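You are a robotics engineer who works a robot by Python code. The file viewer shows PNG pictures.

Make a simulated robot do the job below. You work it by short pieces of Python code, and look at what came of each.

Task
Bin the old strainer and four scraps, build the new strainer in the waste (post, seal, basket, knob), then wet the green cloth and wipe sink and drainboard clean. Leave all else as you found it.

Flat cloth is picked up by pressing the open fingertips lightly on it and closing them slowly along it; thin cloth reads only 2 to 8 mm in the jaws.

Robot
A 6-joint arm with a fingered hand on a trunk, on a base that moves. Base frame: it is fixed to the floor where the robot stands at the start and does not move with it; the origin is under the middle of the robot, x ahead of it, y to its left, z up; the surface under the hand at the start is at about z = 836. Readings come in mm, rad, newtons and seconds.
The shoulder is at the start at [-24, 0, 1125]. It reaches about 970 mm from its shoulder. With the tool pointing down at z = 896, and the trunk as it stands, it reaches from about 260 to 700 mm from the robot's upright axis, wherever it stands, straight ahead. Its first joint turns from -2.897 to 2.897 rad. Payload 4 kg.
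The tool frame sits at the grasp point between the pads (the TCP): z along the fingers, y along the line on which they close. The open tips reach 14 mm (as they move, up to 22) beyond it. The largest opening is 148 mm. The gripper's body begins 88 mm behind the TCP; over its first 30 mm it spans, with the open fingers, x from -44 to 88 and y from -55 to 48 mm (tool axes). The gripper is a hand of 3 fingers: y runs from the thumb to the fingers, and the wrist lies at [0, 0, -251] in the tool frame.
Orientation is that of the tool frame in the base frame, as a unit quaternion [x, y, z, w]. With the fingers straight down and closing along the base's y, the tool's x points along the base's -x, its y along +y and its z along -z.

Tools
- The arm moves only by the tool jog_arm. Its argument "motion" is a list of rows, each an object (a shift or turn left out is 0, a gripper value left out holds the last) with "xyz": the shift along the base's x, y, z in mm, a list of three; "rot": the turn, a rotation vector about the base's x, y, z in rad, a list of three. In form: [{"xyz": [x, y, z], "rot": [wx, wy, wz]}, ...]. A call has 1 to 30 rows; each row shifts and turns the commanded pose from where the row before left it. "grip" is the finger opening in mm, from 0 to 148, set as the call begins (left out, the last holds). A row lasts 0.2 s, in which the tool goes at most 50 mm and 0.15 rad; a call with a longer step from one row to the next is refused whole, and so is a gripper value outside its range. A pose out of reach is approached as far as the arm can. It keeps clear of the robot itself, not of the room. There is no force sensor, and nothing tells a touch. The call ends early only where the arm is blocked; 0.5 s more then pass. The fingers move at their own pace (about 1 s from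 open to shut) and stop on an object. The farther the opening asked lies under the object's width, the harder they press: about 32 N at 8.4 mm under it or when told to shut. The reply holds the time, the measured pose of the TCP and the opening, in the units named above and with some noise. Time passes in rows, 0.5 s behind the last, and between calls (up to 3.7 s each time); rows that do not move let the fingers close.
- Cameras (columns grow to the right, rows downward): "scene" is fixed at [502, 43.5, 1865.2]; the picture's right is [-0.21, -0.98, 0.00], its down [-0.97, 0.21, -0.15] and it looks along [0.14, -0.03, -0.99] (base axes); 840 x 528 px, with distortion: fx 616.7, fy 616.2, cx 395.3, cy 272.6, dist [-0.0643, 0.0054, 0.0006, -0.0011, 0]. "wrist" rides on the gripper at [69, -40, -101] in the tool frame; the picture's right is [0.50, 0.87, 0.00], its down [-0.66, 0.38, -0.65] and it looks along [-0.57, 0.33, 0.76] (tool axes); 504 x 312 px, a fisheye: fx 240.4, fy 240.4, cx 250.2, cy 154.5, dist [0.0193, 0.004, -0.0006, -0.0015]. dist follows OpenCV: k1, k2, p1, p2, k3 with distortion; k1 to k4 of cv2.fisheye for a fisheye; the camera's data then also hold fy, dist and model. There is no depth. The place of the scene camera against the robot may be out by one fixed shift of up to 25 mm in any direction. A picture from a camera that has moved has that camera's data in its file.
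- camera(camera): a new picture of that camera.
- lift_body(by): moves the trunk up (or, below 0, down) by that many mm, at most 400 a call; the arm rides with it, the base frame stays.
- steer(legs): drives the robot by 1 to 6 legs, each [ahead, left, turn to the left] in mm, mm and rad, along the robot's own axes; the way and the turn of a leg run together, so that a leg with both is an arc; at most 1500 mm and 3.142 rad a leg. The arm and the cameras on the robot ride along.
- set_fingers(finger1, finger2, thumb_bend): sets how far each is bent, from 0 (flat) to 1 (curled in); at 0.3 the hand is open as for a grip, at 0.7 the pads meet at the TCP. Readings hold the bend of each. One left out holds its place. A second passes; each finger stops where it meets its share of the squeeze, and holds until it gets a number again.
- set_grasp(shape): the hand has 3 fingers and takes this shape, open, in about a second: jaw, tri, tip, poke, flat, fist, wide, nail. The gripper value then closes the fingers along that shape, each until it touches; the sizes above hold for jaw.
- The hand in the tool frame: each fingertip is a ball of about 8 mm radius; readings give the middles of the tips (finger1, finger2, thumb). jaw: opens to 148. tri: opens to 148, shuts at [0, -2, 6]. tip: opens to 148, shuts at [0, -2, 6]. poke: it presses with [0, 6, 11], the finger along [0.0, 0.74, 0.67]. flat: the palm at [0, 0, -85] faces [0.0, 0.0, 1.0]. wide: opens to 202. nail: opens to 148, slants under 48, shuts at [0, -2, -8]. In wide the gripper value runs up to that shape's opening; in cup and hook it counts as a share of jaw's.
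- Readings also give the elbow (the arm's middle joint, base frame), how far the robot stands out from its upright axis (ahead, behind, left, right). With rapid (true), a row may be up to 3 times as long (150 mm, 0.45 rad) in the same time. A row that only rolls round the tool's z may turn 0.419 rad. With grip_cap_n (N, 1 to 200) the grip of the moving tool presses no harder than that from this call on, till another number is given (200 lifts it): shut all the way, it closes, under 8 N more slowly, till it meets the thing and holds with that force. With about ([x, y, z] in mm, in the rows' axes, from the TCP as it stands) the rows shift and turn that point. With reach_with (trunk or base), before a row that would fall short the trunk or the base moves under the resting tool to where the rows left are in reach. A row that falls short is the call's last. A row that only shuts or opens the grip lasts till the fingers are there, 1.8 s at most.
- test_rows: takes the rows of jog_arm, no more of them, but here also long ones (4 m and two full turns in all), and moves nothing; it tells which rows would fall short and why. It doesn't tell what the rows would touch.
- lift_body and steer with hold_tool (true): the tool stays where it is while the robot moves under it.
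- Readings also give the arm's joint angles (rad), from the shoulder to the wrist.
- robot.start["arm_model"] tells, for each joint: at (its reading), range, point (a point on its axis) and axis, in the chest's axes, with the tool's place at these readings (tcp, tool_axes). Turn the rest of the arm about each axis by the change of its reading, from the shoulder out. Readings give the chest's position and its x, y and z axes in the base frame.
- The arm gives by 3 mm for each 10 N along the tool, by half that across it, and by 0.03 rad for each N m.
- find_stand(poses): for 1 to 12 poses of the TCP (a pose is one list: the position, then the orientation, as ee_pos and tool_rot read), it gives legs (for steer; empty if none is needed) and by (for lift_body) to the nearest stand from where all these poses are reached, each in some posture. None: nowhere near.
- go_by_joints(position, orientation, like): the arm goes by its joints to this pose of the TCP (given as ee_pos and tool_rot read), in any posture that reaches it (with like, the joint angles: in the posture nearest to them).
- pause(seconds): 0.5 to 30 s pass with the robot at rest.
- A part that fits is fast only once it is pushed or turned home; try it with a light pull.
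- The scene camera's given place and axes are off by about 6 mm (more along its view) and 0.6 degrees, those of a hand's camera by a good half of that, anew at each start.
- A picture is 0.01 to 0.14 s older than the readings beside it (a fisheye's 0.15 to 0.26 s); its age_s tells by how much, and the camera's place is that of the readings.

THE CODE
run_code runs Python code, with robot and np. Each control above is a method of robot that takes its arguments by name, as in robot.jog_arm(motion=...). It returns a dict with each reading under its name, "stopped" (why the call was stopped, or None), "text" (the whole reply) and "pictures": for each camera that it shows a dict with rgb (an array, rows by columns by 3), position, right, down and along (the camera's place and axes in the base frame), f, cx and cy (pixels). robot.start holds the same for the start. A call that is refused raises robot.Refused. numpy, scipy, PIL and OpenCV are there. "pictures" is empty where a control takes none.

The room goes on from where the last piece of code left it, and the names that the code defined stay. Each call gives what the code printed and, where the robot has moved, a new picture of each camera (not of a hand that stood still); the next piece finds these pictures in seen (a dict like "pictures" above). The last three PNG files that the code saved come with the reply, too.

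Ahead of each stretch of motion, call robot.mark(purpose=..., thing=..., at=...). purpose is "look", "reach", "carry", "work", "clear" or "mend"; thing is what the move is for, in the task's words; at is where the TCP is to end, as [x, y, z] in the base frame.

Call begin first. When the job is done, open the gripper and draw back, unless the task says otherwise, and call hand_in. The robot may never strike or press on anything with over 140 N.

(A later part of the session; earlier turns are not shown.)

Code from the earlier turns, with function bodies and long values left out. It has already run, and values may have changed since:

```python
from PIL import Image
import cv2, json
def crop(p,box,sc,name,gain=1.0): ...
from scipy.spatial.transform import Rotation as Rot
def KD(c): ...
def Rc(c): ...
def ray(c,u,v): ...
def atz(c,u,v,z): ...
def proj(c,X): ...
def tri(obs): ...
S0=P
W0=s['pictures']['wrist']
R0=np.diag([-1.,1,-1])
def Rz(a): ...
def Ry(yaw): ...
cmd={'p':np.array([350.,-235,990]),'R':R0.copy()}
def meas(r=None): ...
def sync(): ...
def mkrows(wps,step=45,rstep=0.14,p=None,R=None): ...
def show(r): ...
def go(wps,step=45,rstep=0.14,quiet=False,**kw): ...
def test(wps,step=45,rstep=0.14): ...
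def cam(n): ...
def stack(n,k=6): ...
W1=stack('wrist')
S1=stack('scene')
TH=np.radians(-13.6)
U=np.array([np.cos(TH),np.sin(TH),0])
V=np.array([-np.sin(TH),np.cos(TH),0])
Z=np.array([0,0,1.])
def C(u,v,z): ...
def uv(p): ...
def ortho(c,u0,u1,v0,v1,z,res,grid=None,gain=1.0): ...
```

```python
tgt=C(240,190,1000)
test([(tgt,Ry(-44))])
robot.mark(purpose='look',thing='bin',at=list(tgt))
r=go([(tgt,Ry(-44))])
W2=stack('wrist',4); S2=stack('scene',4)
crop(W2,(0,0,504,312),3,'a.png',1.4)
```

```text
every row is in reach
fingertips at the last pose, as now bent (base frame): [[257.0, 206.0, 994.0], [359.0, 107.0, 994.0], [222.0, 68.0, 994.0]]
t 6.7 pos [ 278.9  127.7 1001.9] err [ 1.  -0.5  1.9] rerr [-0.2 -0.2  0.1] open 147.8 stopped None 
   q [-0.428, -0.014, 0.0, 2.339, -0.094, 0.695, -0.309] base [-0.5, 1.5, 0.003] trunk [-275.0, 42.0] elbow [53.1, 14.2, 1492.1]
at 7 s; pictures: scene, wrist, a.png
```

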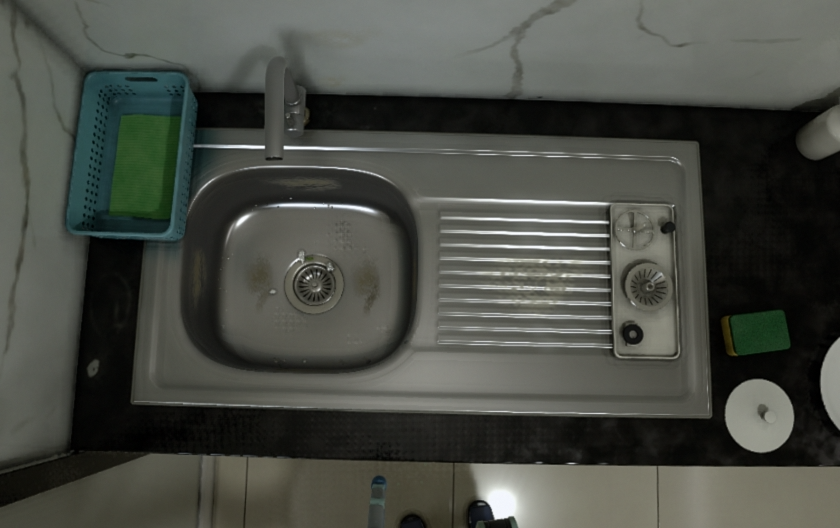

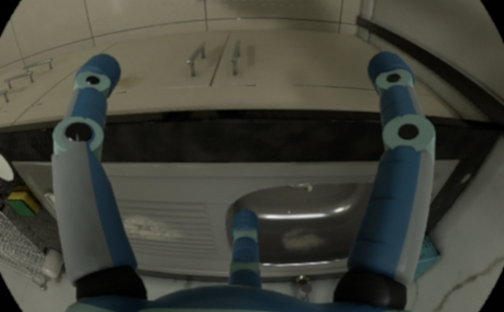

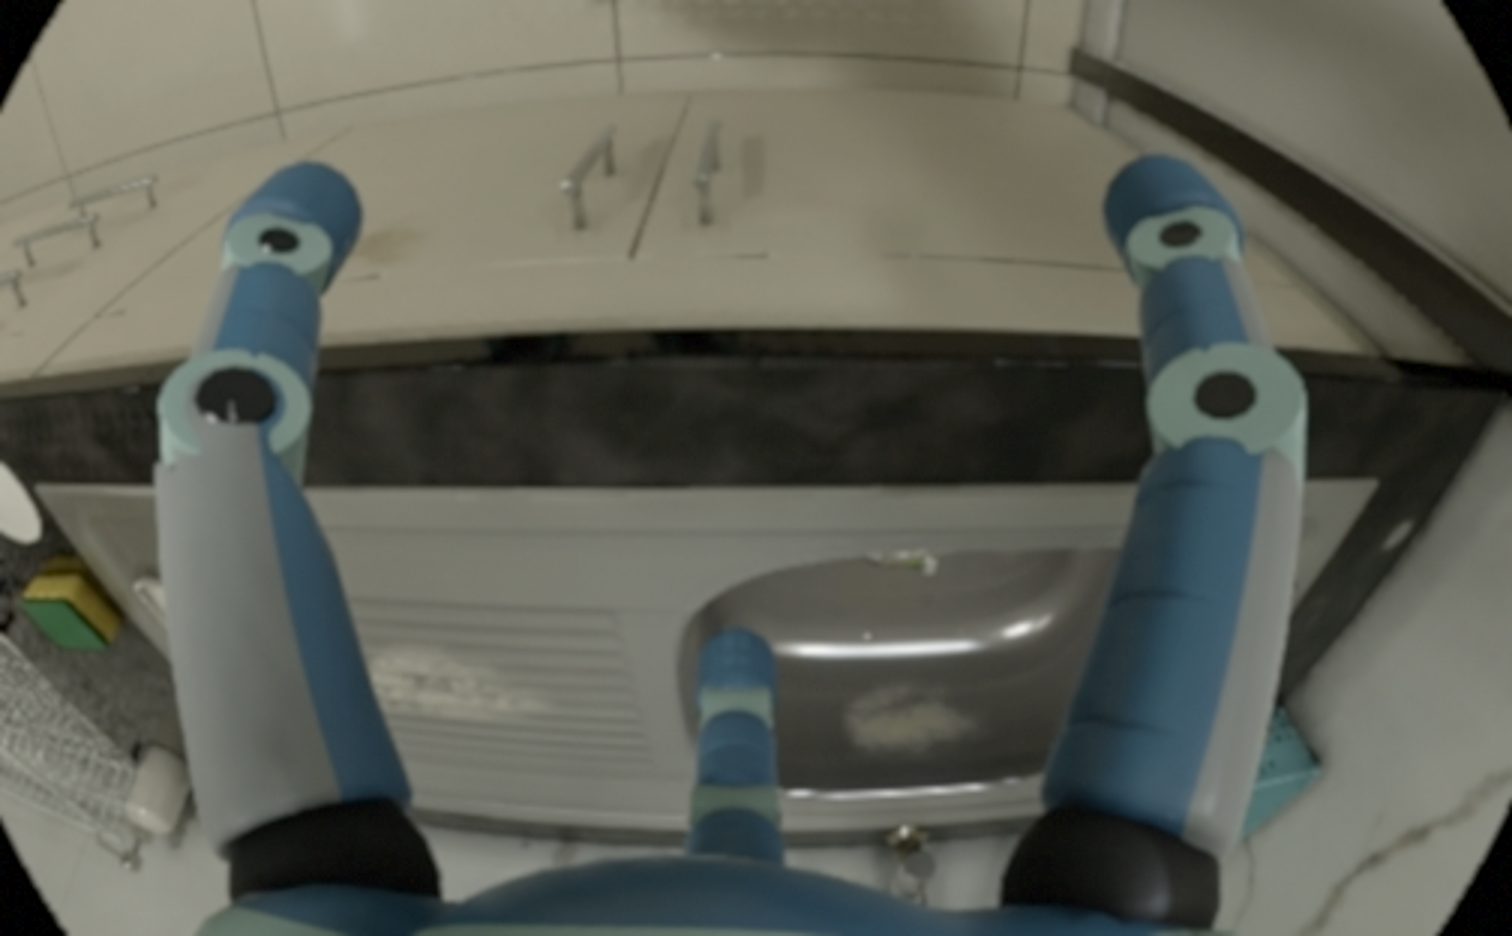

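```python
def Rt(yaw,tilt,az):
    # hand yawed, then fingers leaned by tilt toward base azimuth az
    d=np.array([np.cos(np.radians(az)),np.sin(np.radians(az)),0])
    ax=np.cross(d,Z)
    return Rot.from_rotvec(ax*np.radians(tilt)).as_matrix()@Ry(yaw)
Q=Rt(-145,32,-115); print(Q[:,2])
tgt=C(330,90,1120)
test([(tgt,Q)])
robot.mark(purpose='look',thing='bin',at=list(tgt))
r=go([(tgt,Q)])
W3=stack('wrist',4); S3=stack('scene',4)
im=Image.fromarray(W3['rgb']).rotate(180); crop(np.asarray(im),(0,0,504,312),3,'a.png',1.3)
```

```text
[-0.2 -0.5 -0.8]
every row is in reach
fingertips at the last pose, as now bent (base frame): [[421.0, 7.0, 1094.0], [313.0, -58.0, 1159.0], [293.0, 67.0, 1094.0]]
t 9.9 pos [ 343.7    9.1 1120.8] err [ 1.8 -0.8  0.8] rerr [ 0.   0.1 -0. ] open 147.8 stopped None 
   q [-0.314, 0.117, 0.0, 1.868, -0.438, 1.452, 1.429] base [-0.5, 1.5, 0.003] trunk [-275.0, 42.0] elbow [100.5, 23.7, 1479.0]
at 10 s; pictures: scene, wrist, a.png
```

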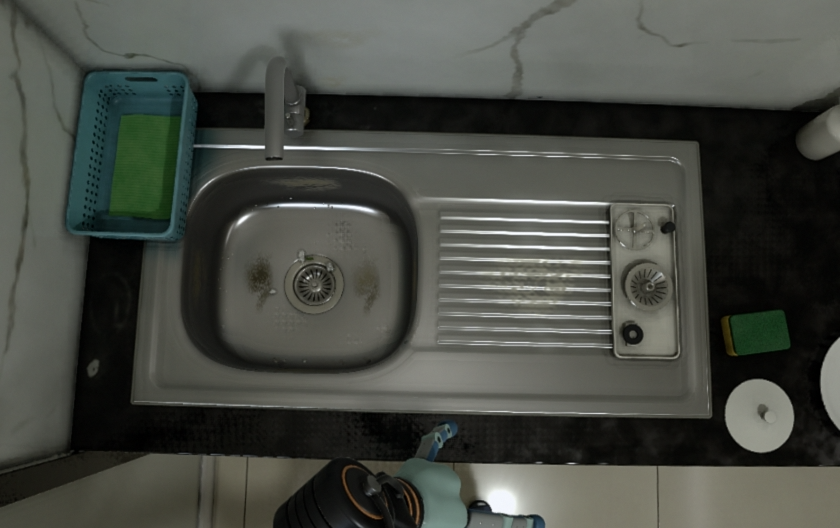

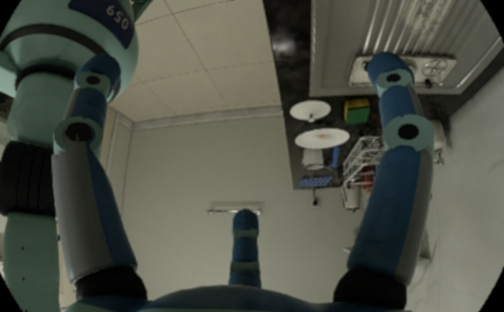

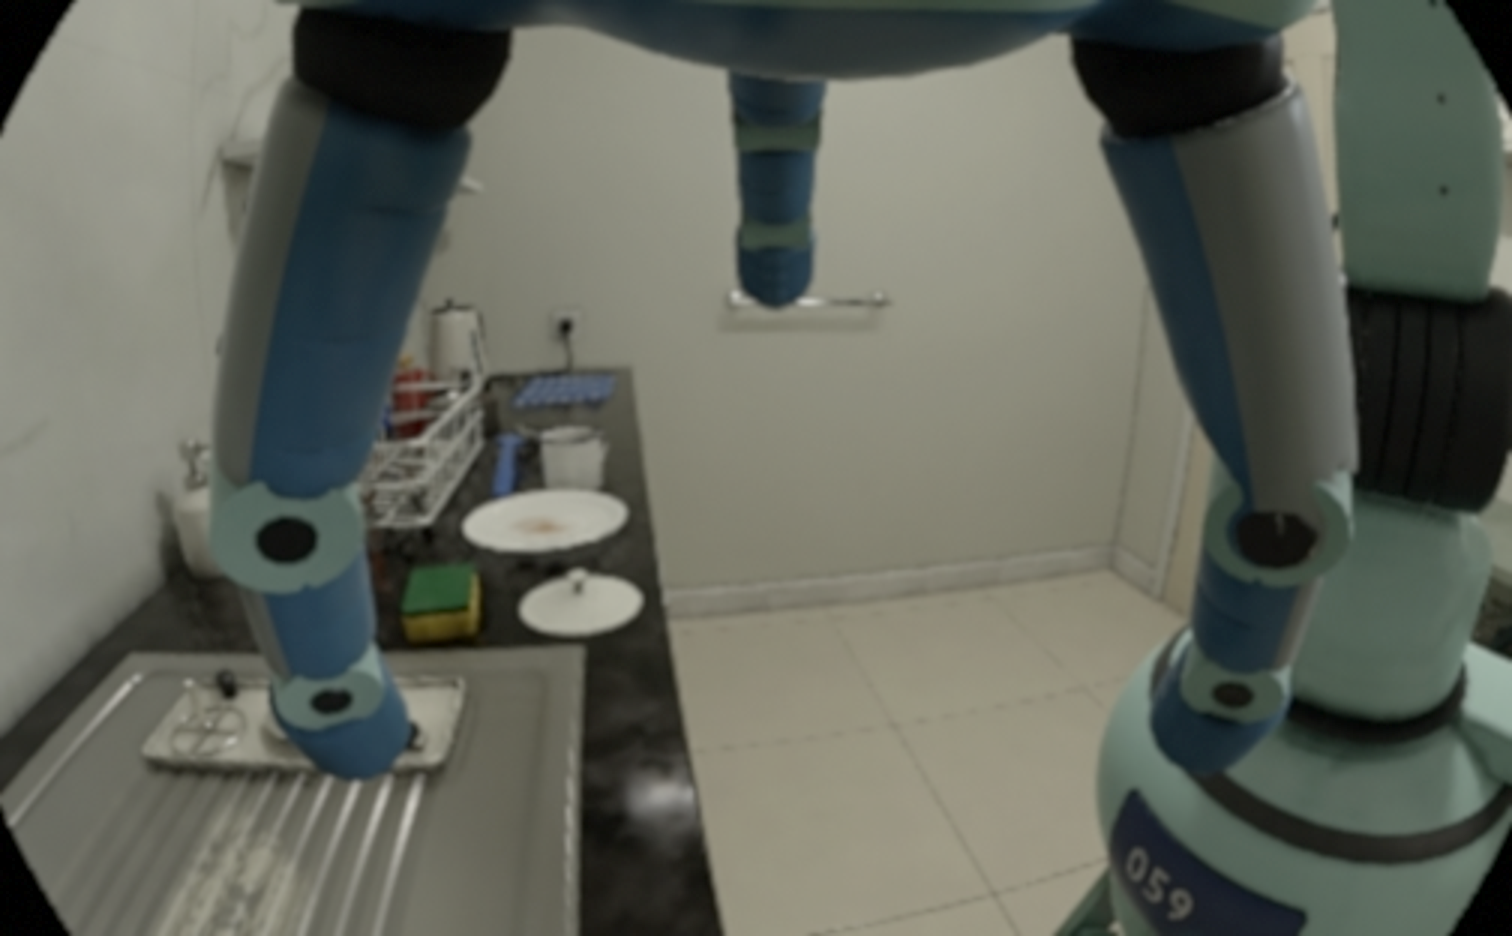

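```python
def zoom(c,box,sc,name=None,gain=1.0,pts=None,tick=10,stretch=False):
    rgb=c['rgb'] if isinstance(c,dict) else c
    x0,y0,x1,y1=box
    W=int((x1-x0)*sc);H=int((y1-y0)*sc)
    M=np.array([[1/sc,0,x0],[0,1/sc,y0]],float)
    im=cv2.warpAffine(rgb,M,(W,H),flags=cv2.INTER_CUBIC|cv2.WARP_INVERSE_MAP).astype(float)
    if stretch:
        lo,hi=np.percentile(im,[0.5,99.5]); im=(im-lo)/(hi-lo)*255
    im=(np.clip(im/255.,0,1)**(1/gain)*255).astype(np.uint8); im=np.ascontiguousarray(im)
    for x in range(int(np.ceil(x0/tick)*tick),int(x1),tick):
        X=int(round((x-x0)*sc)); cv2.line(im,(X,0),(X,6),(255,255,0),1); cv2.putText(im,str(x),(X-10,17),0,0.35,(255,255,0),1)
    for y in range(int(np.ceil(y0/tick)*tick),int(y1),tick):
        Y=int(round((y-y0)*sc)); cv2.line(im,(0,Y),(6,Y),(255,255,0),1); cv2.putText(im,str(y),(8,Y+4),0,0.35,(255,255,0),1)
    if pts is not None:
        for p in np.atleast_2d(pts):
            if np.all(np.isfinite(p)) and abs(p[0])<5000 and abs(p[1])<5000: cv2.circle(im,(int(round((p[0]-x0)*sc)),int(round((p[1]-y0)*sc))),1,(255,0,0),-1)
    if name: Image.fromarray(im).save(name)
    return im
def tile(ims,name,cols=None):
    cols=cols or len(ims); h=max(i.shape[0] for i in ims); w=max(i.shape[1] for i in ims)
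    rows=(len(ims)+cols-1)//cols; out=np.zeros((h*rows,w*cols,3),np.uint8)
    for k,i in enumerate(ims): out[(k//cols)*h:(k//cols)*h+i.shape[0],(k%cols)*w:(k%cols)*w+i.shape[1]]=i
    Image.fromarray(out).save(name)
TIPS=np.array([[71,41,6],[-71,41,6],[0,-82,6.]])
CAMT=np.array([69,-40,-101.])
poses=[(np.array([350.1,-235.1,989.7]),R0),(np.array([451.2,-260.5,1081.1]),Rot.from_quat([0.907,0.42,-0.004,0]).as_matrix()),(np.array([278.9,127.7,1001.9]),Rot.from_rotvec(np.radians([-.2,-.2,.1])).as_matrix()@Ry(-44)),meas()]
ims=[]
for (p,R),S in zip(poses,[S0,S1,S2,S3]):
    for t in TIPS:
        X=p+R@t; q=proj(S,X)
        if 0<q[0]<840 and 0<q[1]<535:
            print(X,q); ims.append(zoom(S,(int(q[0])-25,int(q[1])-25,int(q[0])+25,int(q[1])+25),7,gain=1.5,pts=q))
tile(ims,'a.png',4)
p,R=meas(); print(R.T@(W3['position']-p), R.T@Rc(W3))
zoom(W3,(0,0,504,312),3,'b.png',1.3,pts=proj(W3,p+TIPS@R.T),tick=20)
```

```text
[ 279.1 -194.1  983.7] [595.4 485.2]
[ 421.1 -194.1  983.7] [571.1 384.8]
[ 350.1 -317.1  983.7] [665.9 415. ]
[ 528.3 -232.9 1074.4] [599.1 298.8]
[ 436.5 -341.2 1075.5] [696.6 350. ]
[ 388.6 -207.5 1075.4] [607.6 410. ]
[358.5 108.  996.2] [371.2 478. ]
[ 421.4    7.7 1093.9] [437.7 423.2]
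[ 313.   -56.8 1159.2] [519.7 513.1]
[  69.   -40.1 -100.2] [[ 0.5 -0.7 -0.6]
 [ 0.9  0.4  0.3]
 [-0.  -0.7  0.8]]
at 10 s; pictures: a.png, b.png
```

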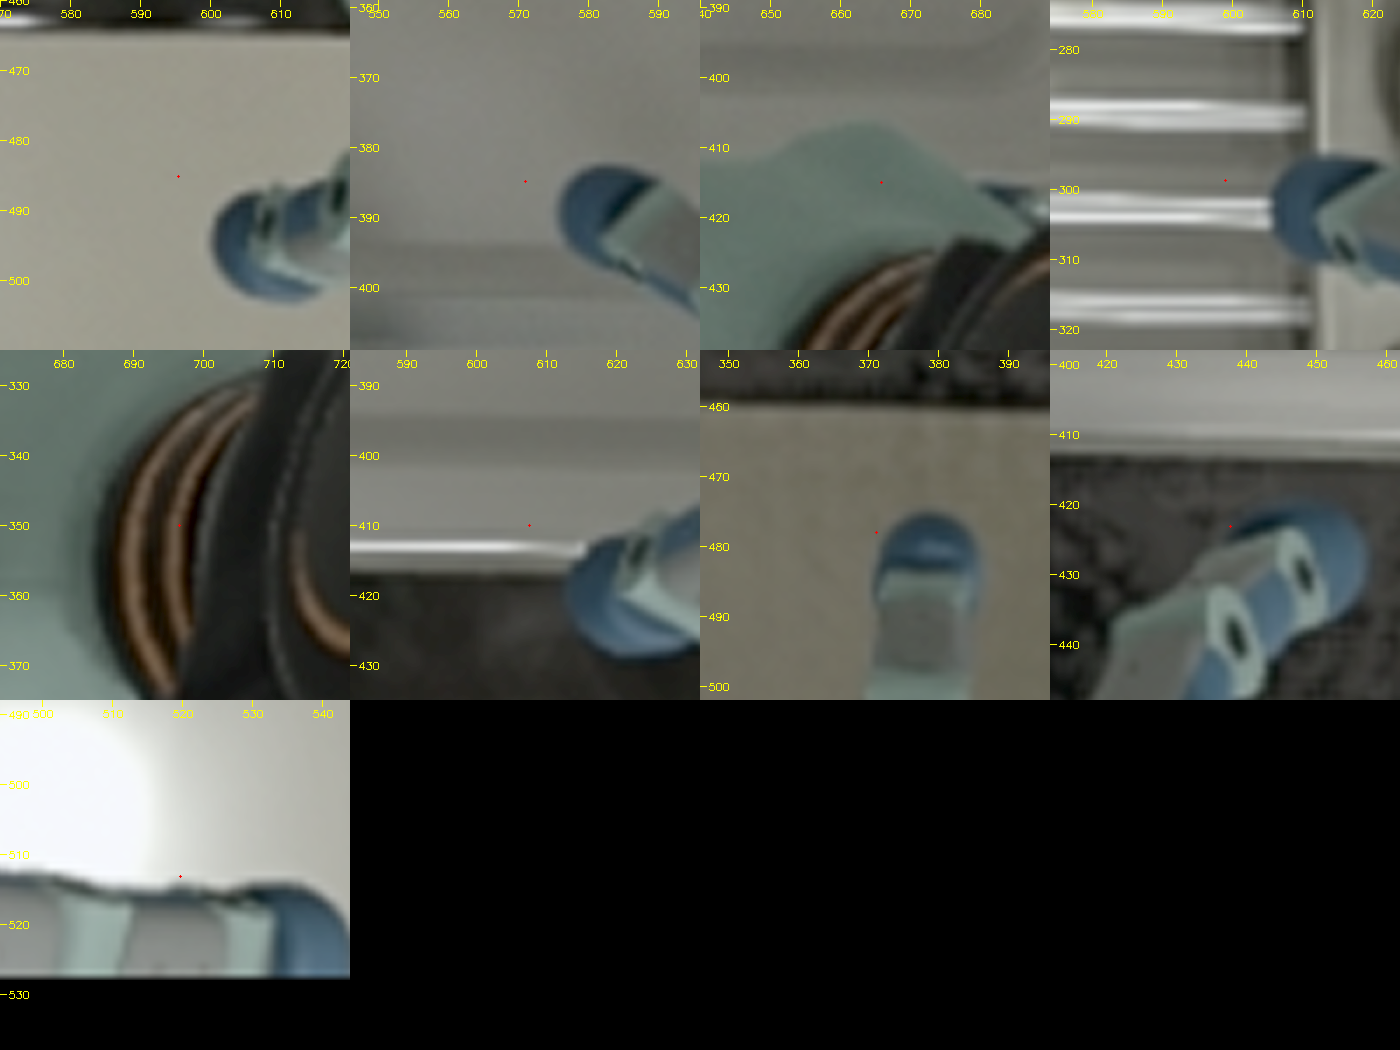

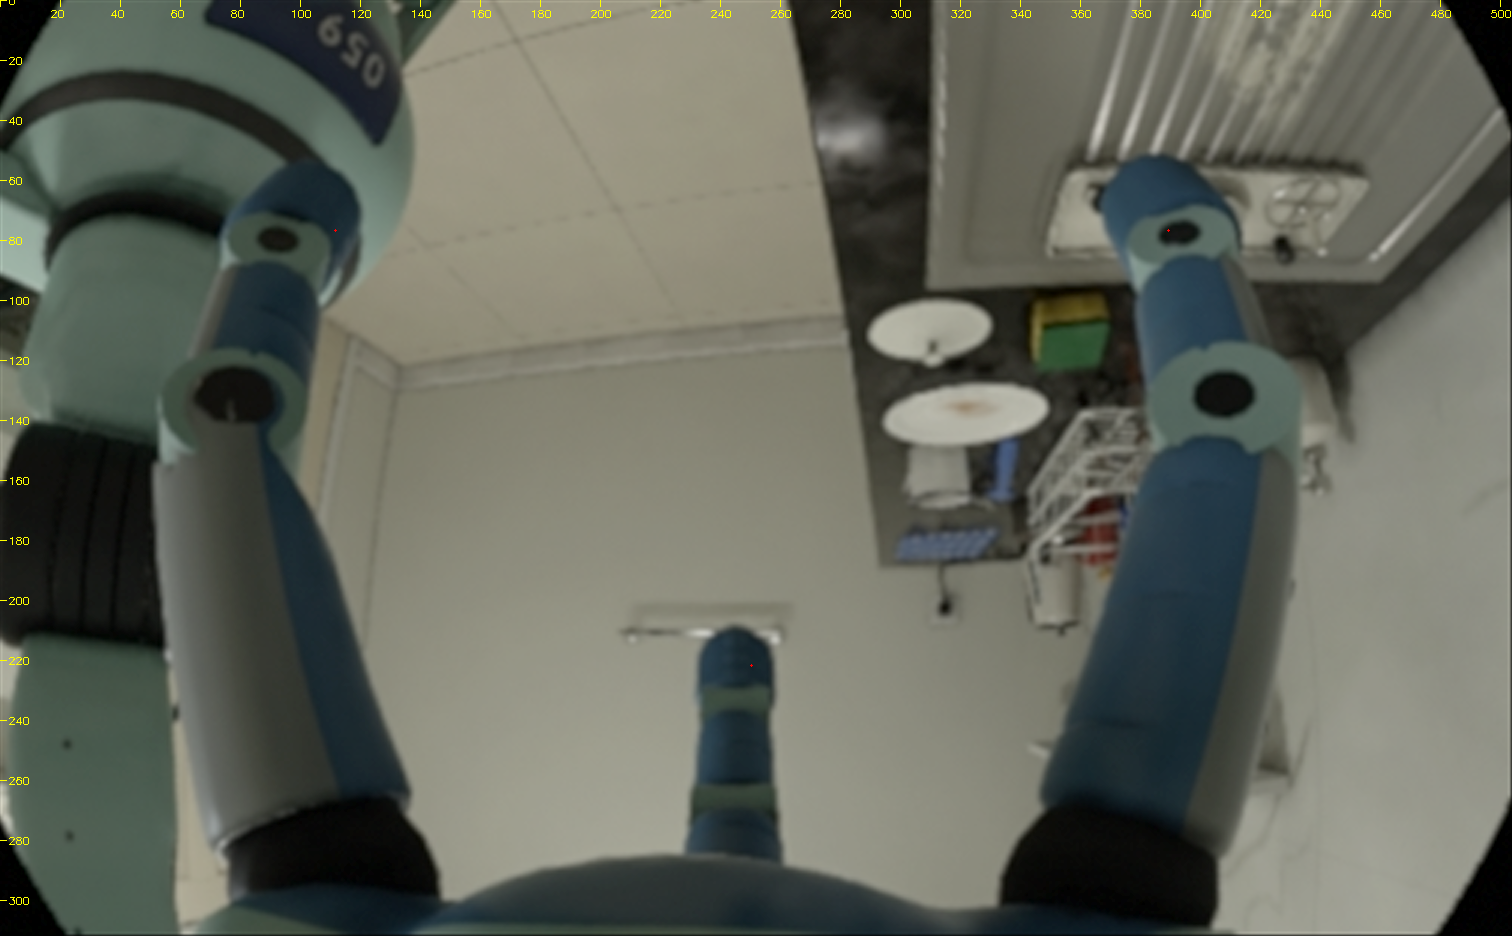

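```python
L={'FL':[(S2,132,403),(W2,459,160)],'FR':[(S2,712,417),(W1,194,143),(W2,12,161),(W3,309,96)],'BR':[(S2,699,141),(W0,31,183),(W3,460,93)],
 'speck':[(S2,93,368),(W2,466,178)],'knob':[(S2,669,227),(W1,369,129),(W3,428,84)],'lidk':[(S2,769,417),(W1,200,183),(W3,311,120)],
 'seal':[(S2,632,334),(W0,128,112),(W1,275,82)],'green':[(S2,309,258),(W2,304,188)]}
ims=[]
for n,ob in L.items():
    for c,u,v in ob:
        im=zoom(c,(u-14,v-14,u+14,v+14),8,gain=1.2,tick=5,stretch=True); cv2.putText(im,n,(150,215),0,0.5,(255,0,0),1); ims.append(im)
tile(ims,'a.png',6)
```

```text
at 10 s; pictures: a.png
```

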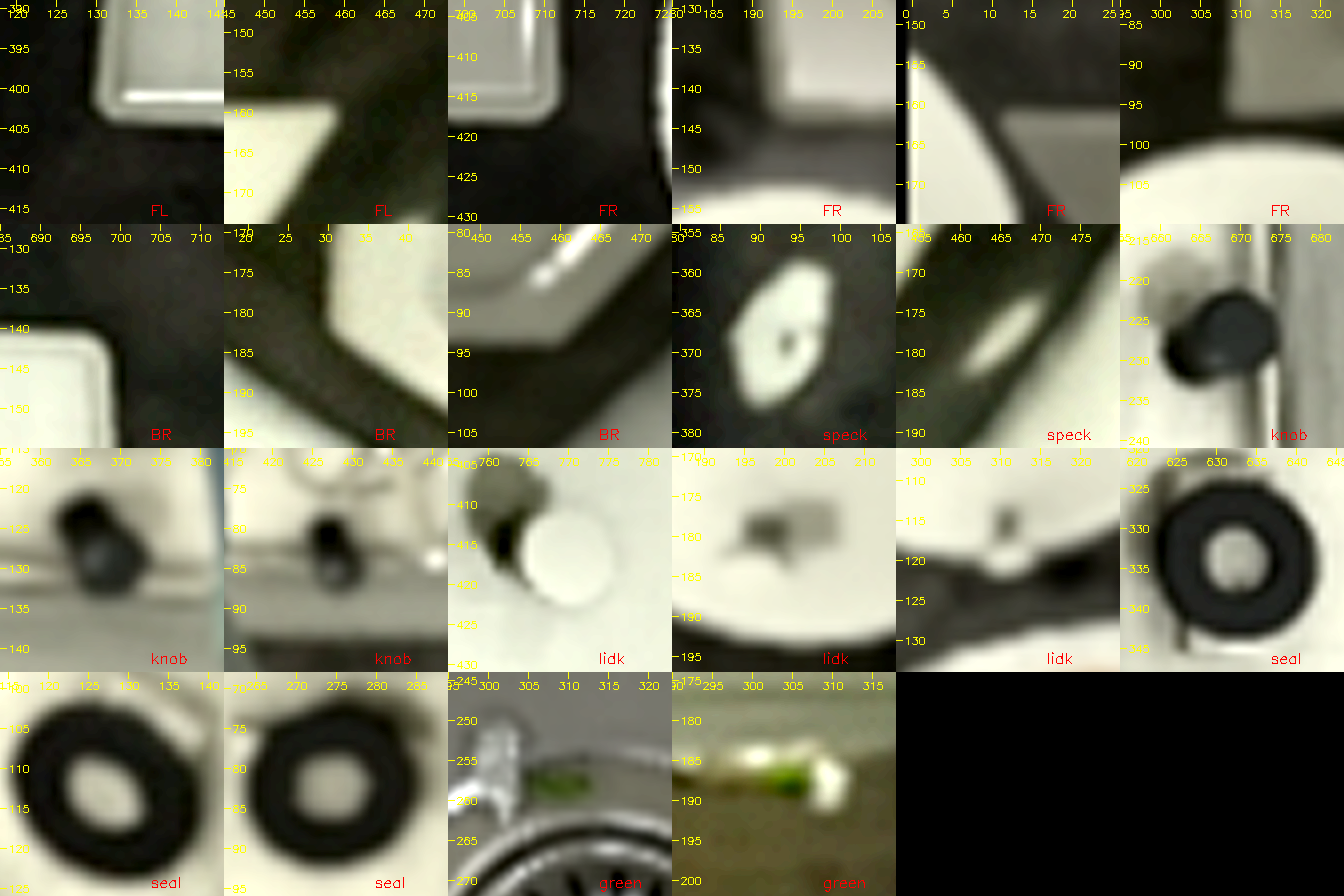

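```python
from scipy.optimize import least_squares
L={'FL':[(S2,129.7,404.2),(W2,459.8,158.8)],'FR':[(S2,712,418.3),(W1,192.2,143.5),(W2,10.3,160.7),(W3,308.2,96.6)],'BR':[(S2,698.7,140.2),(W0,29.8,183),(W3,460.3,94.2)],
 'speck':[(S2,92.7,367.7),(W2,465.2,178)],'knob':[(S2,669.5,226.5),(W1,368.3,129),(W3,428.3,85.2)],'lidk':[(S2,769.8,416.5),(W3,311.2,120.2)],
 'seal':[(S2,632.4,333.8),(W0,127.3,112.7),(W1,274.5,82.2)],'green':[(S2,309,258),(W2,304.3,187.7)],'boss':[(S0,649.7,286.3),(W1,321.9,105.8)]}
tipS=[(0,0,607.5,495.5),(0,1,582.7,389.7),(1,0,613.2,302.8),(1,2,621,420.5),(2,1,378.5,482.3),(3,0,449,428),(3,1,535,523.5)]
tipW=[(2,103,70.5),(0,385.5,68.8),(1,245.3,221)]
p3,R3=poses[3]
cal={'x':np.zeros(12)}
def fix(c,x=None):
    x=cal['x'] if x is None else x
    if c.get('fixed'): return c
    d=dict(c); R=Rc(c); k=6 if c['model']=='fisheye' else 0
    d['position']=np.array(c['position'],float)+R@x[k:k+3]
    Rn=R@Rot.from_rotvec(np.radians(x[k+3:k+6])).as_matrix()
    d['right'],d['down'],d['along']=Rn.T; d['fixed']=True
    return d
def BA(L,verbose=True):
    names=list(L); X0=np.array([tri([(fix(c),u,v) for c,u,v in L[n]])[0] for n in names])
    def res(z):
        x=z[:12]; to=z[12:14]; X=z[14:].reshape(-1,3); r=[]
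        for n,Xi in zip(names,X):
            for c,u,v in L[n]: r+=list((proj(fix(c,x),Xi)-[u,v])/(0.9 if c['model']=='fisheye' else 0.5))
            if n in('FL','FR','BR'): r.append((Xi[2]-836)/3)
        T=TIPS.copy(); T[:,2]+=to[0]; T[:,:2]*=1+to[1]/82
        for i,k,u,v in tipS: r+=list((proj(fix(S2,x),poses[i][0]+poses[i][1]@T[k])-[u,v])/1.0)
        for k,u,v in tipW: r+=list((proj(fix(W3,x),p3+R3@T[k])-[u,v])/1.5)
        r+=list(x[:3]/15)+list(x[3:6]/0.6)+list(x[6:9]/3.5)+list(x[9:12]/0.35)+list(to/2)
        return np.array(r)
    o=least_squares(res,np.r_[cal['x'],0,0,X0.ravel()],loss='soft_l1')
    cal['x']=o.x[:12]; LM=dict(zip(names,o.x[14:].reshape(-1,3)))
    if verbose:
        print(np.array2string(o.x[:14],precision=2),'cost',o.cost)
        for n in names: print(n,LM[n],uv(LM[n]),[np.round(proj(fix(c),LM[n])-[u,v],1).tolist() for c,u,v in L[n]])
        print(res(o.x)[-34:])
    return LM
LM=BA(L)
d=LM['FL']-LM['FR']; print(np.linalg.norm(d),np.degrees(np.arctan2(d[1],d[0]))-90); d=LM['BR']-LM['FR']; print(np.linalg.norm(d),np.degrees(np.arctan2(d[1],d[0])))
```

```text
[-7.88 -6.26 13.51 -0.12 -0.46 -0.34  2.55  3.63  0.14  0.62  0.59  0.01  0.57  2.48] cost 9.488854022850617
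FL [535.1 496.9 837.2] [403.3 608.8 837.2] [[-0.1, 0.0], [-0.9, -0.1]]
FR [ 316.9 -433.6  834.9] [ 409.9 -346.9  834.9] [[-0.2, 0.2], [0.6, 0.5], [-0.6, -0.0], [0.7, -0.0]]
BR [ 780.6 -540.9  838.1] [ 885.9 -342.2  838.1] [[-0.1, -0.0], [-0.4, -0.3], [-0.1, -0.3]]
speck [606.2 548.7 839. ] [460.1 675.8 839. ] [[0.0, -0.0], [0.0, -0.0]]
knob [ 639.9 -440.2  852.3] [ 725.5 -277.4  852.3] [[0.2, 0.1], [0.2, -0.4], [0.5, -0.2]]
lidk [ 304.7 -513.6  866. ] [ 416.9 -427.6  866. ] [[0.0, 0.0], [0.3, -0.1]]
seal [ 479.9 -333.9  846.5] [ 544.9 -211.7  846.5] [[0.1, -0.2], [0.5, 0.1], [-0.3, 0.2]]
green [752.6 184.1 640.6] [688.2 355.9 640.6] [[0.1, -0.0], [0.3, -0.0]]
boss [ 548.9 -375.6  862.8] [ 621.8 -236.   862.8] [[0.1, 0.0], [0.2, -0.3]]
[-0.1 -0.5 -0.2 -0.  -0.7 -0.2 -0.1 -1.   1.9  0.1 -0.3  0.2  0.1  0.4 -0.2 -0.  -0.1  0.7 -0.4  0.1 -0.5 -0.4  0.9 -0.2 -0.8 -0.6  0.7  1.   0.   1.8  1.7
  0.   0.3  1.2]
955.7303256662846 -13.201157105698613
475.9852785827161 -13.032459967796044
at 10 s; pictures: none, as the robot has not moved
```

```python
TH=np.radians(-13.15); U=np.array([np.cos(TH),np.sin(TH),0]); V=np.array([-np.sin(TH),np.cos(TH),0])
Sf=fix(S3)
for n,(u,v,z) in dict(drain=(314.5,284.8,638),clothBL=(121,114.5,842),clothFL=(109,215,842),clothFR=(171,219,842),cntFL=(72,451,834),cntF=(650,464,834),wallB=(200,93,834),tapbase=(300,116,836),spout=(274,158,1050),post=(634,229,838),rimFL=(66,233,935),rimFR=(172,235,935),rimBR=(188,72,935),rimBL=(85,70,935)).items():
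    X=atz(Sf,u,v,z); print(n,X,uv(X))
Image.fromarray(ortho(Sf,420,900,100,600,640,0.5,50,1.3)).save('a.png')
def pq(p,R): return [float(x) for x in p]+[float(x) for x in Rot.from_matrix(R).as_quat()]
PS={'drain':pq(C(635,345,640),Ry(-13)),'cloth':pq(C(815,610,845),Ry(-13)),'cloth_up':pq(C(800,610,1020),Ry(-13)),'knob':pq(C(725,-280,850),Ry(-60)),'seal':pq(C(545,-212,850),Ry(-60)),'tap':pq(C(860,345,930),Rt(-13,45,-13))}
for keys in (['drain'],['cloth','cloth_up'],['drain','cloth','cloth_up'],['drain','knob','seal'],list(PS)):
    print(keys,robot.find_stand(poses=[PS[k] for k in keys])['text'])
```

```text
drain [697.7 183.6 638. ] [637.6 337.6 638. ]
clothBL [1033.1  440.5  842. ] [905.8 664.  842. ]
clothFL [856.8 484.5 842. ] [724.1 666.8 842. ]
clothFR [827.1 379.8 842. ] [719. 558. 842.]
cntFL [478.9 605.3 834. ] [328.6 698.4 834. ]
cntF [ 268.8 -314.5  834. ] [ 333.3 -245.1  834. ]
wallB [1046.   298.7  834. ] [950.7 528.8 834. ]
tapbase [964.5 132.3 836. ] [909.1 348.2 836. ]
spout [ 817.1  160.3 1050. ] [ 759.2  342.  1050. ]
post [ 650.1 -385.5  838. ] [ 720.8 -227.5  838. ]
rimFL [811.1 515.6 935. ] [672.5 686.6 935. ]
rimFR [772.8 351.6 935. ] [672.5 518.2 935. ]
rimBR [1033.2  287.8  935. ] [940.6 515.3 935. ]
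rimBL [1075.2  453.9  935. ] [943.7 686.6 935. ]
['drain'] legs: [[150.0, 300.0, 0.0]]
by: -200.0
['cloth', 'cloth_up'] legs: None
by: None
['drain', 'cloth', 'cloth_up'] legs: None
by: None
['drain', 'knob', 'seal'] legs: None
by: None
['drain', 'cloth', 'cloth_up', 'knob', 'seal', 'tap'] legs: None
by: None
at 10 s; pictures: scene, wrist, a.png
```

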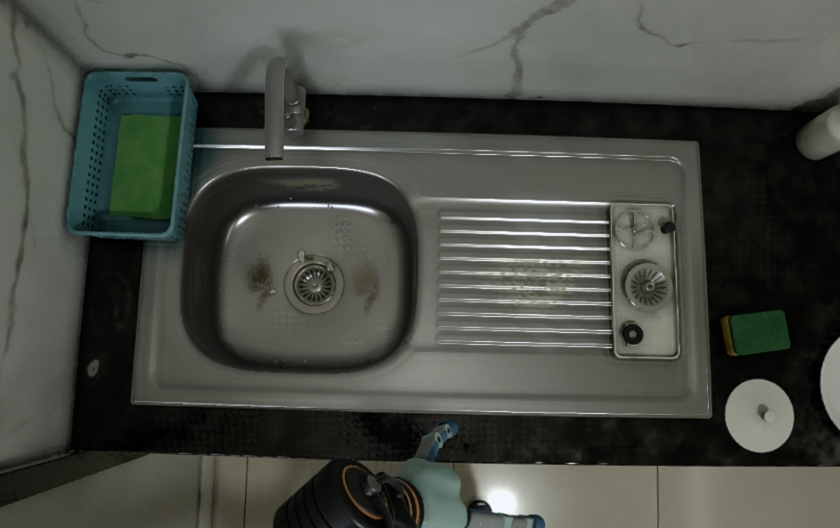

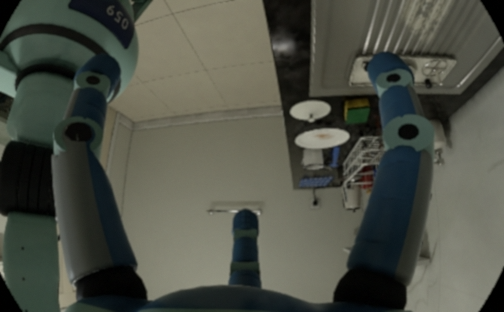

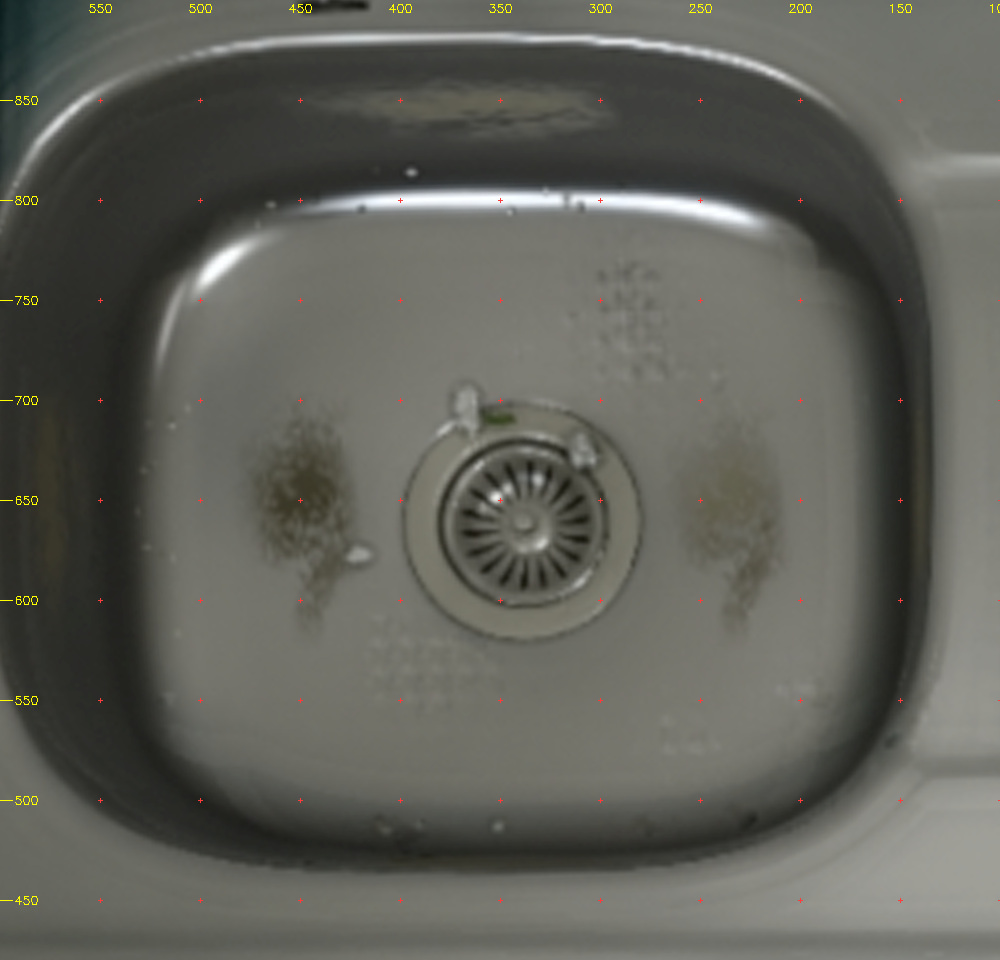

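```python
def tlong(p,R):
    rv=Rot.from_matrix(R@cmd['R'].T).as_rotvec()
    return robot.test_rows(motion=[{'xyz':[float(x) for x in np.array(p)-cmd['p']],'rot':[float(x) for x in rv]}])['text']
for z in(640,850):
    for x in(600,650,700,750,800,850,900):
        print(z,x,tlong([x,0,z],Ry(-60)).split('fingertips')[0].replace('\n',' | '))
```

```text
640 600 every row is in reach | 
640 650 every row is in reach | 
640 700 would fall short: row 1 (row 1: the arm is stretched; short by 44.0 mm and 0.122 rad; the last pose is in reach with the trunk moved by -250.0 mm; with reach_with the robot looks for a place from which the rows are in reach) | 
640 750 would fall short: row 1 (row 1: the arm is stretched; short by 101.0 mm and 0.244 rad; no clear posture reaches the last pose from here; it does with the base 200.0 mm ahead and 0.0 to the left; with reach_with the robot looks for a place from which the rows are in reach) | 
640 800 would fall short: row 1 (row 1: the arm is stretched; short by 156.0 mm and 0.367 rad; no clear posture reaches the last pose from here; it does with the base 200.0 mm ahead and 0.0 to the left; with reach_with the robot looks for a place from which the rows are in reach) | 
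640 850 would fall short: row 1 (row 1: the arm is stretched; short by 213.0 mm and 0.489 rad; no clear posture reaches the last pose from here; it does with the base 300.0 mm ahead and 0.0 to the left; with reach_with the robot looks for a place from which the rows are in reach) | 
640 900 would fall short: row 1 (row 1: the arm is stretched; short by 270.0 mm and 0.576 rad; no clear posture reaches the last pose from here; it does with the base 300.0 mm ahead and 0.0 to the left; with reach_with the robot looks for a place from which the rows are in reach) | 
850 600 every row is in reach | 
850 650 every row is in reach | 
850 700 every row is in reach | 
850 750 would fall short: row 1 (row 1: the arm is stretched; short by 57.0 mm and 0.175 rad; no clear posture reaches the last pose from here; it does with the base 200.0 mm ahead and 0.0 to the left; it does with the tool turned by [0.262, -0.454, 0.0] rad about the base axes; with reach_with the robot looks for a place from which the rows are in reach) | 
850 800 would fall short: row 1 (row 1: the arm is stretched; short by 114.0 mm and 0.332 rad; no clear posture reaches the last pose from here; it does with the base 200.0 mm ahead and 0.0 to the left; with reach_with the robot looks for a place from which the rows are in reach) | 
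850 850 would fall short: row 1 (row 1: the arm is stretched; short by 171.0 mm and 0.454 rad; no clear posture reaches the last pose from here; it does with the base 300.0 mm ahead and 0.0 to the left; with reach_with the robot looks for a place from which the rows are in reach) | 
850 900 would fall short: row 1 (row 1: the arm is stretched; short by 228.0 mm and 0.576 rad; no clear posture reaches the last pose from here; it does with the base 300.0 mm ahead and 0.0 to the left; with reach_with the robot looks for a place from which the rows are in reach) |
at 10 s; pictures: scene, wrist
```

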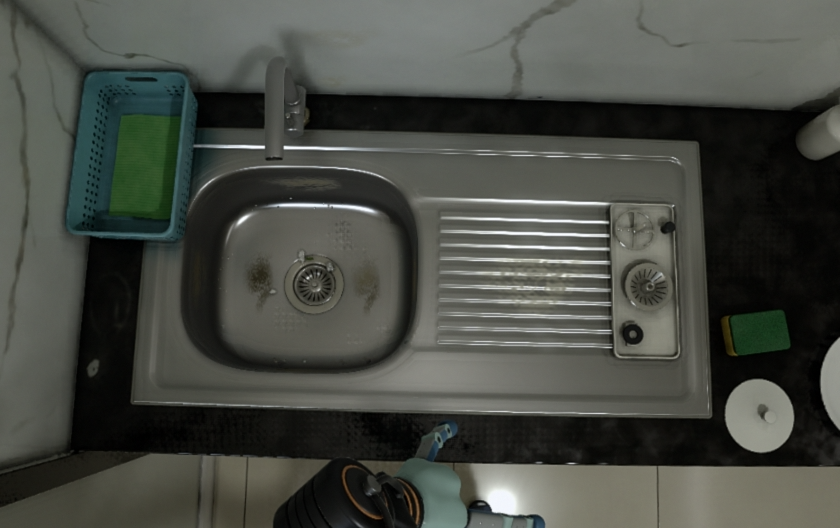

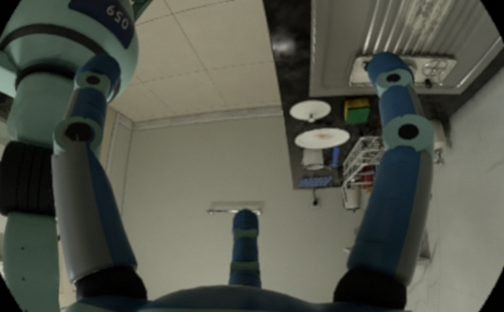

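```python
tile([zoom(S2,(390,480,540,528),8,gain=1.6),zoom(W0,(354,0,504,48),8,gain=1.6),zoom(W1,(0,0,150,48),8,gain=1.6)],'a.png',1)
print(tri([(fix(S2),515,521),(fix(W0),374,2)]),tri([(fix(S2),478,524),(fix(W0),397,15)]))
for u in (60,100,140,180):
  for v in (0,):
    pass
print(robot.find_stand(poses=[pq(C(700,0,850),Ry(-60))])['text'])
for u in(740,770,800,830,860): print(u,robot.find_stand(poses=[pq(C(u,0,850),Ry(-60))])['text'].replace('\n',' '))
for u in(700,740,770,800): print('cloth',u,robot.find_stand(poses=[pq(C(u,600,850),Ry(-13))])['text'].replace('\n',' '))
```

```text
(array([192. , -95.2, 710. ]), [array([0.3, 1.6]), array([-1.2,  1.1])]) (array([182.3, -31.7, 681.4]), [array([1.8, 7.5]), array([-4.9,  4.8])])
legs: [[75.0, 0.0, 0.0]]
by: 0.0
740 legs: [[75.0, 0.0, 0.0], [0.0, 0.0, 0.524]] by: 0.0
770 legs: None by: None
800 legs: None by: None
830 legs: None by: None
860 legs: None by: None
cloth 700 legs: [[150.0, 375.0, 0.0], [0.0, 0.0, 1.047]] by: 0.0
cloth 740 legs: None by: None
cloth 770 legs: None by: None
cloth 800 legs: None by: None
at 10 s; pictures: scene, wrist, a.png
```

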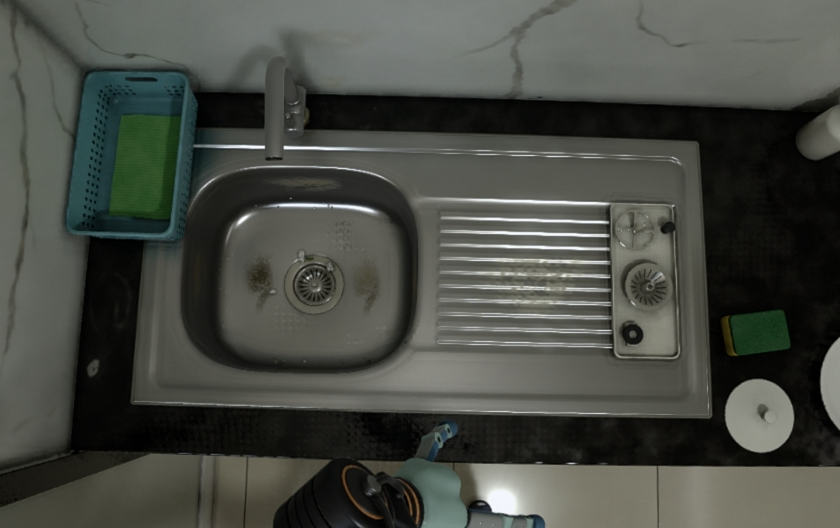

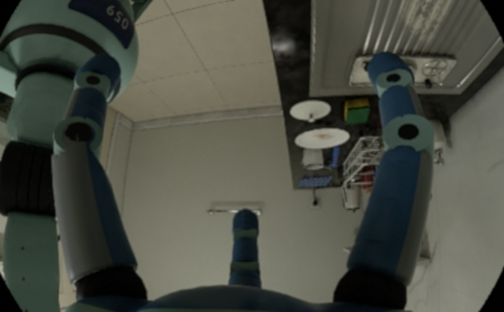

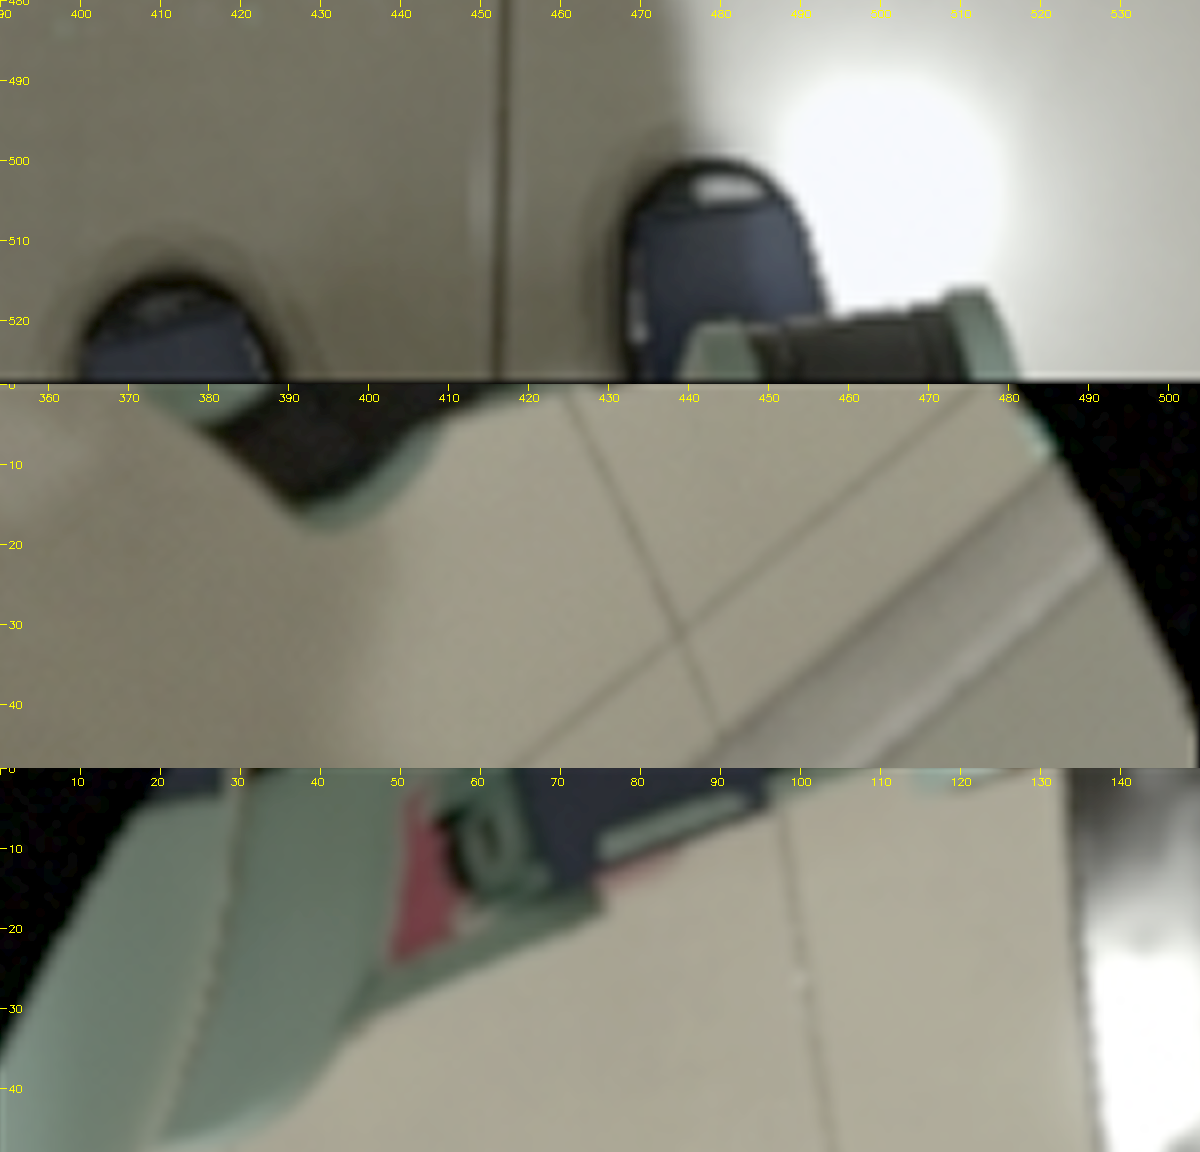

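```python
print(uv(atz(fix(W1),49,24,0)),uv(atz(fix(W1),85,9,0)),uv(atz(fix(W1),52,3,0)))
Q=Rt(-190,15,-160); tgt=C(330,-290,1090)
test([(tgt,Q)])
robot.mark(purpose='look',thing='bin',at=list(tgt))
r=go([(tgt,Q)])
W4=stack('wrist',4); S4=stack('scene',4)
im=Image.fromarray(W4['rgb']).rotate(180); crop(np.asarray(im),(0,0,504,312),3,'a.png',1.3)
```

```text
[-637.1 -168.9    0. ] [-353.9 -134.7    0. ] [-583.1  -52.7    0. ]
every row is in reach
fingertips at the last pose, as now bent (base frame): [[317.0, -413.0, 1075.0], [181.0, -387.0, 1107.0], [269.0, -279.0, 1075.0]]
t 12.1 pos [ 257.2 -358.9 1092.6] err [ 1.8 -1.4  2.6] rerr [ 0.3 -0.3  0. ] open 147.8 stopped None 
   q [0.829, 0.244, 0.0, 1.733, -0.15, 1.18, 0.979] base [-0.5, 1.4, 0.003] trunk [-275.0, 42.0] elbow [107.8, -95.5, 1460.4]
at 12 s; pictures: scene, wrist, a.png
```

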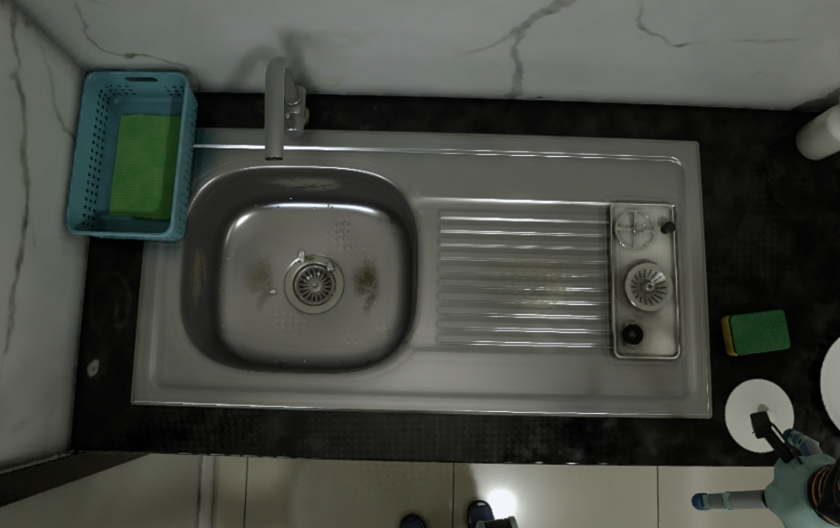

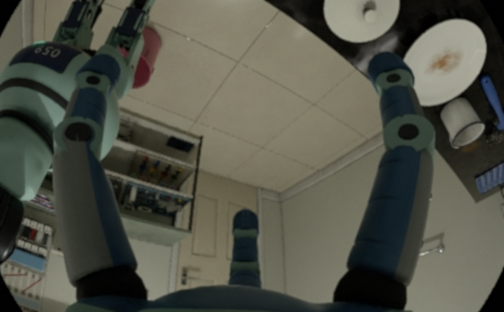

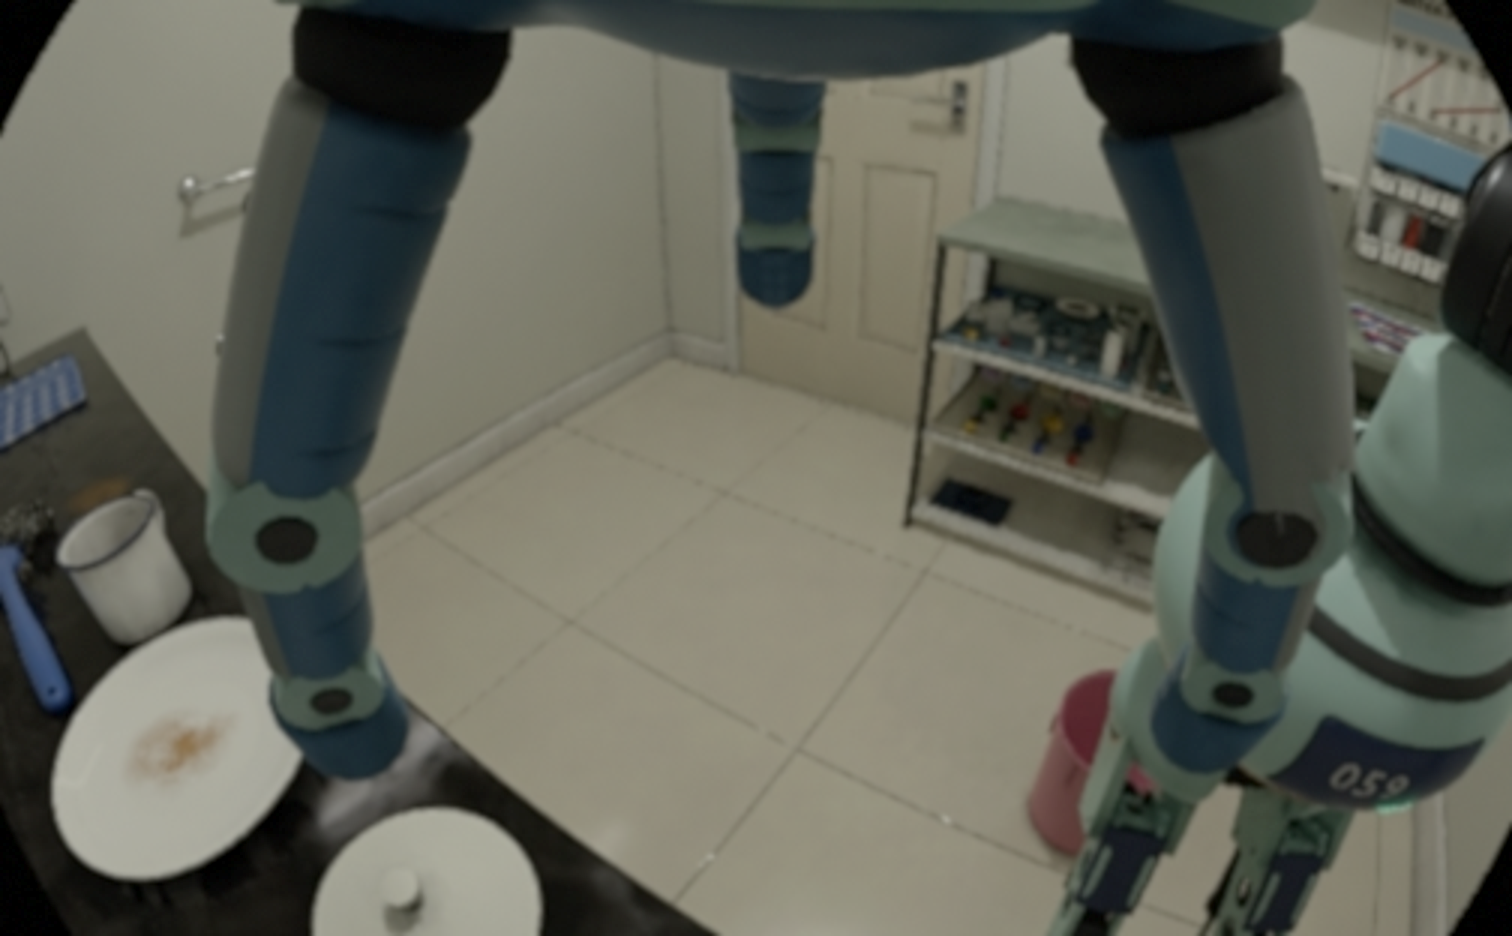

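```python
W4=stack('wrist',10)
zoom(W4,(100,5,190,105),11,'a.png',1.3)
c=fix(W4)
for n,(u,v,z) in dict(base_l=(160.5,42,0),base_f=(147,28,0),rim=(152,70,280),rimb=(133,88,280)).items(): print(n,uv(atz(c,u,v,z)))
Image.fromarray(ortho(c,-1500,400,-1200,800,0,2,200,1.2)).save('b.png')
```

```text
base_l [-348.6 -168.7    0. ]
base_f [-299.9  -68.8    0. ]
rim [-324.5 -199.3  280. ]
rimb [-478.7 -141.1  280. ]
at 12 s; pictures: a.png, b.png
```

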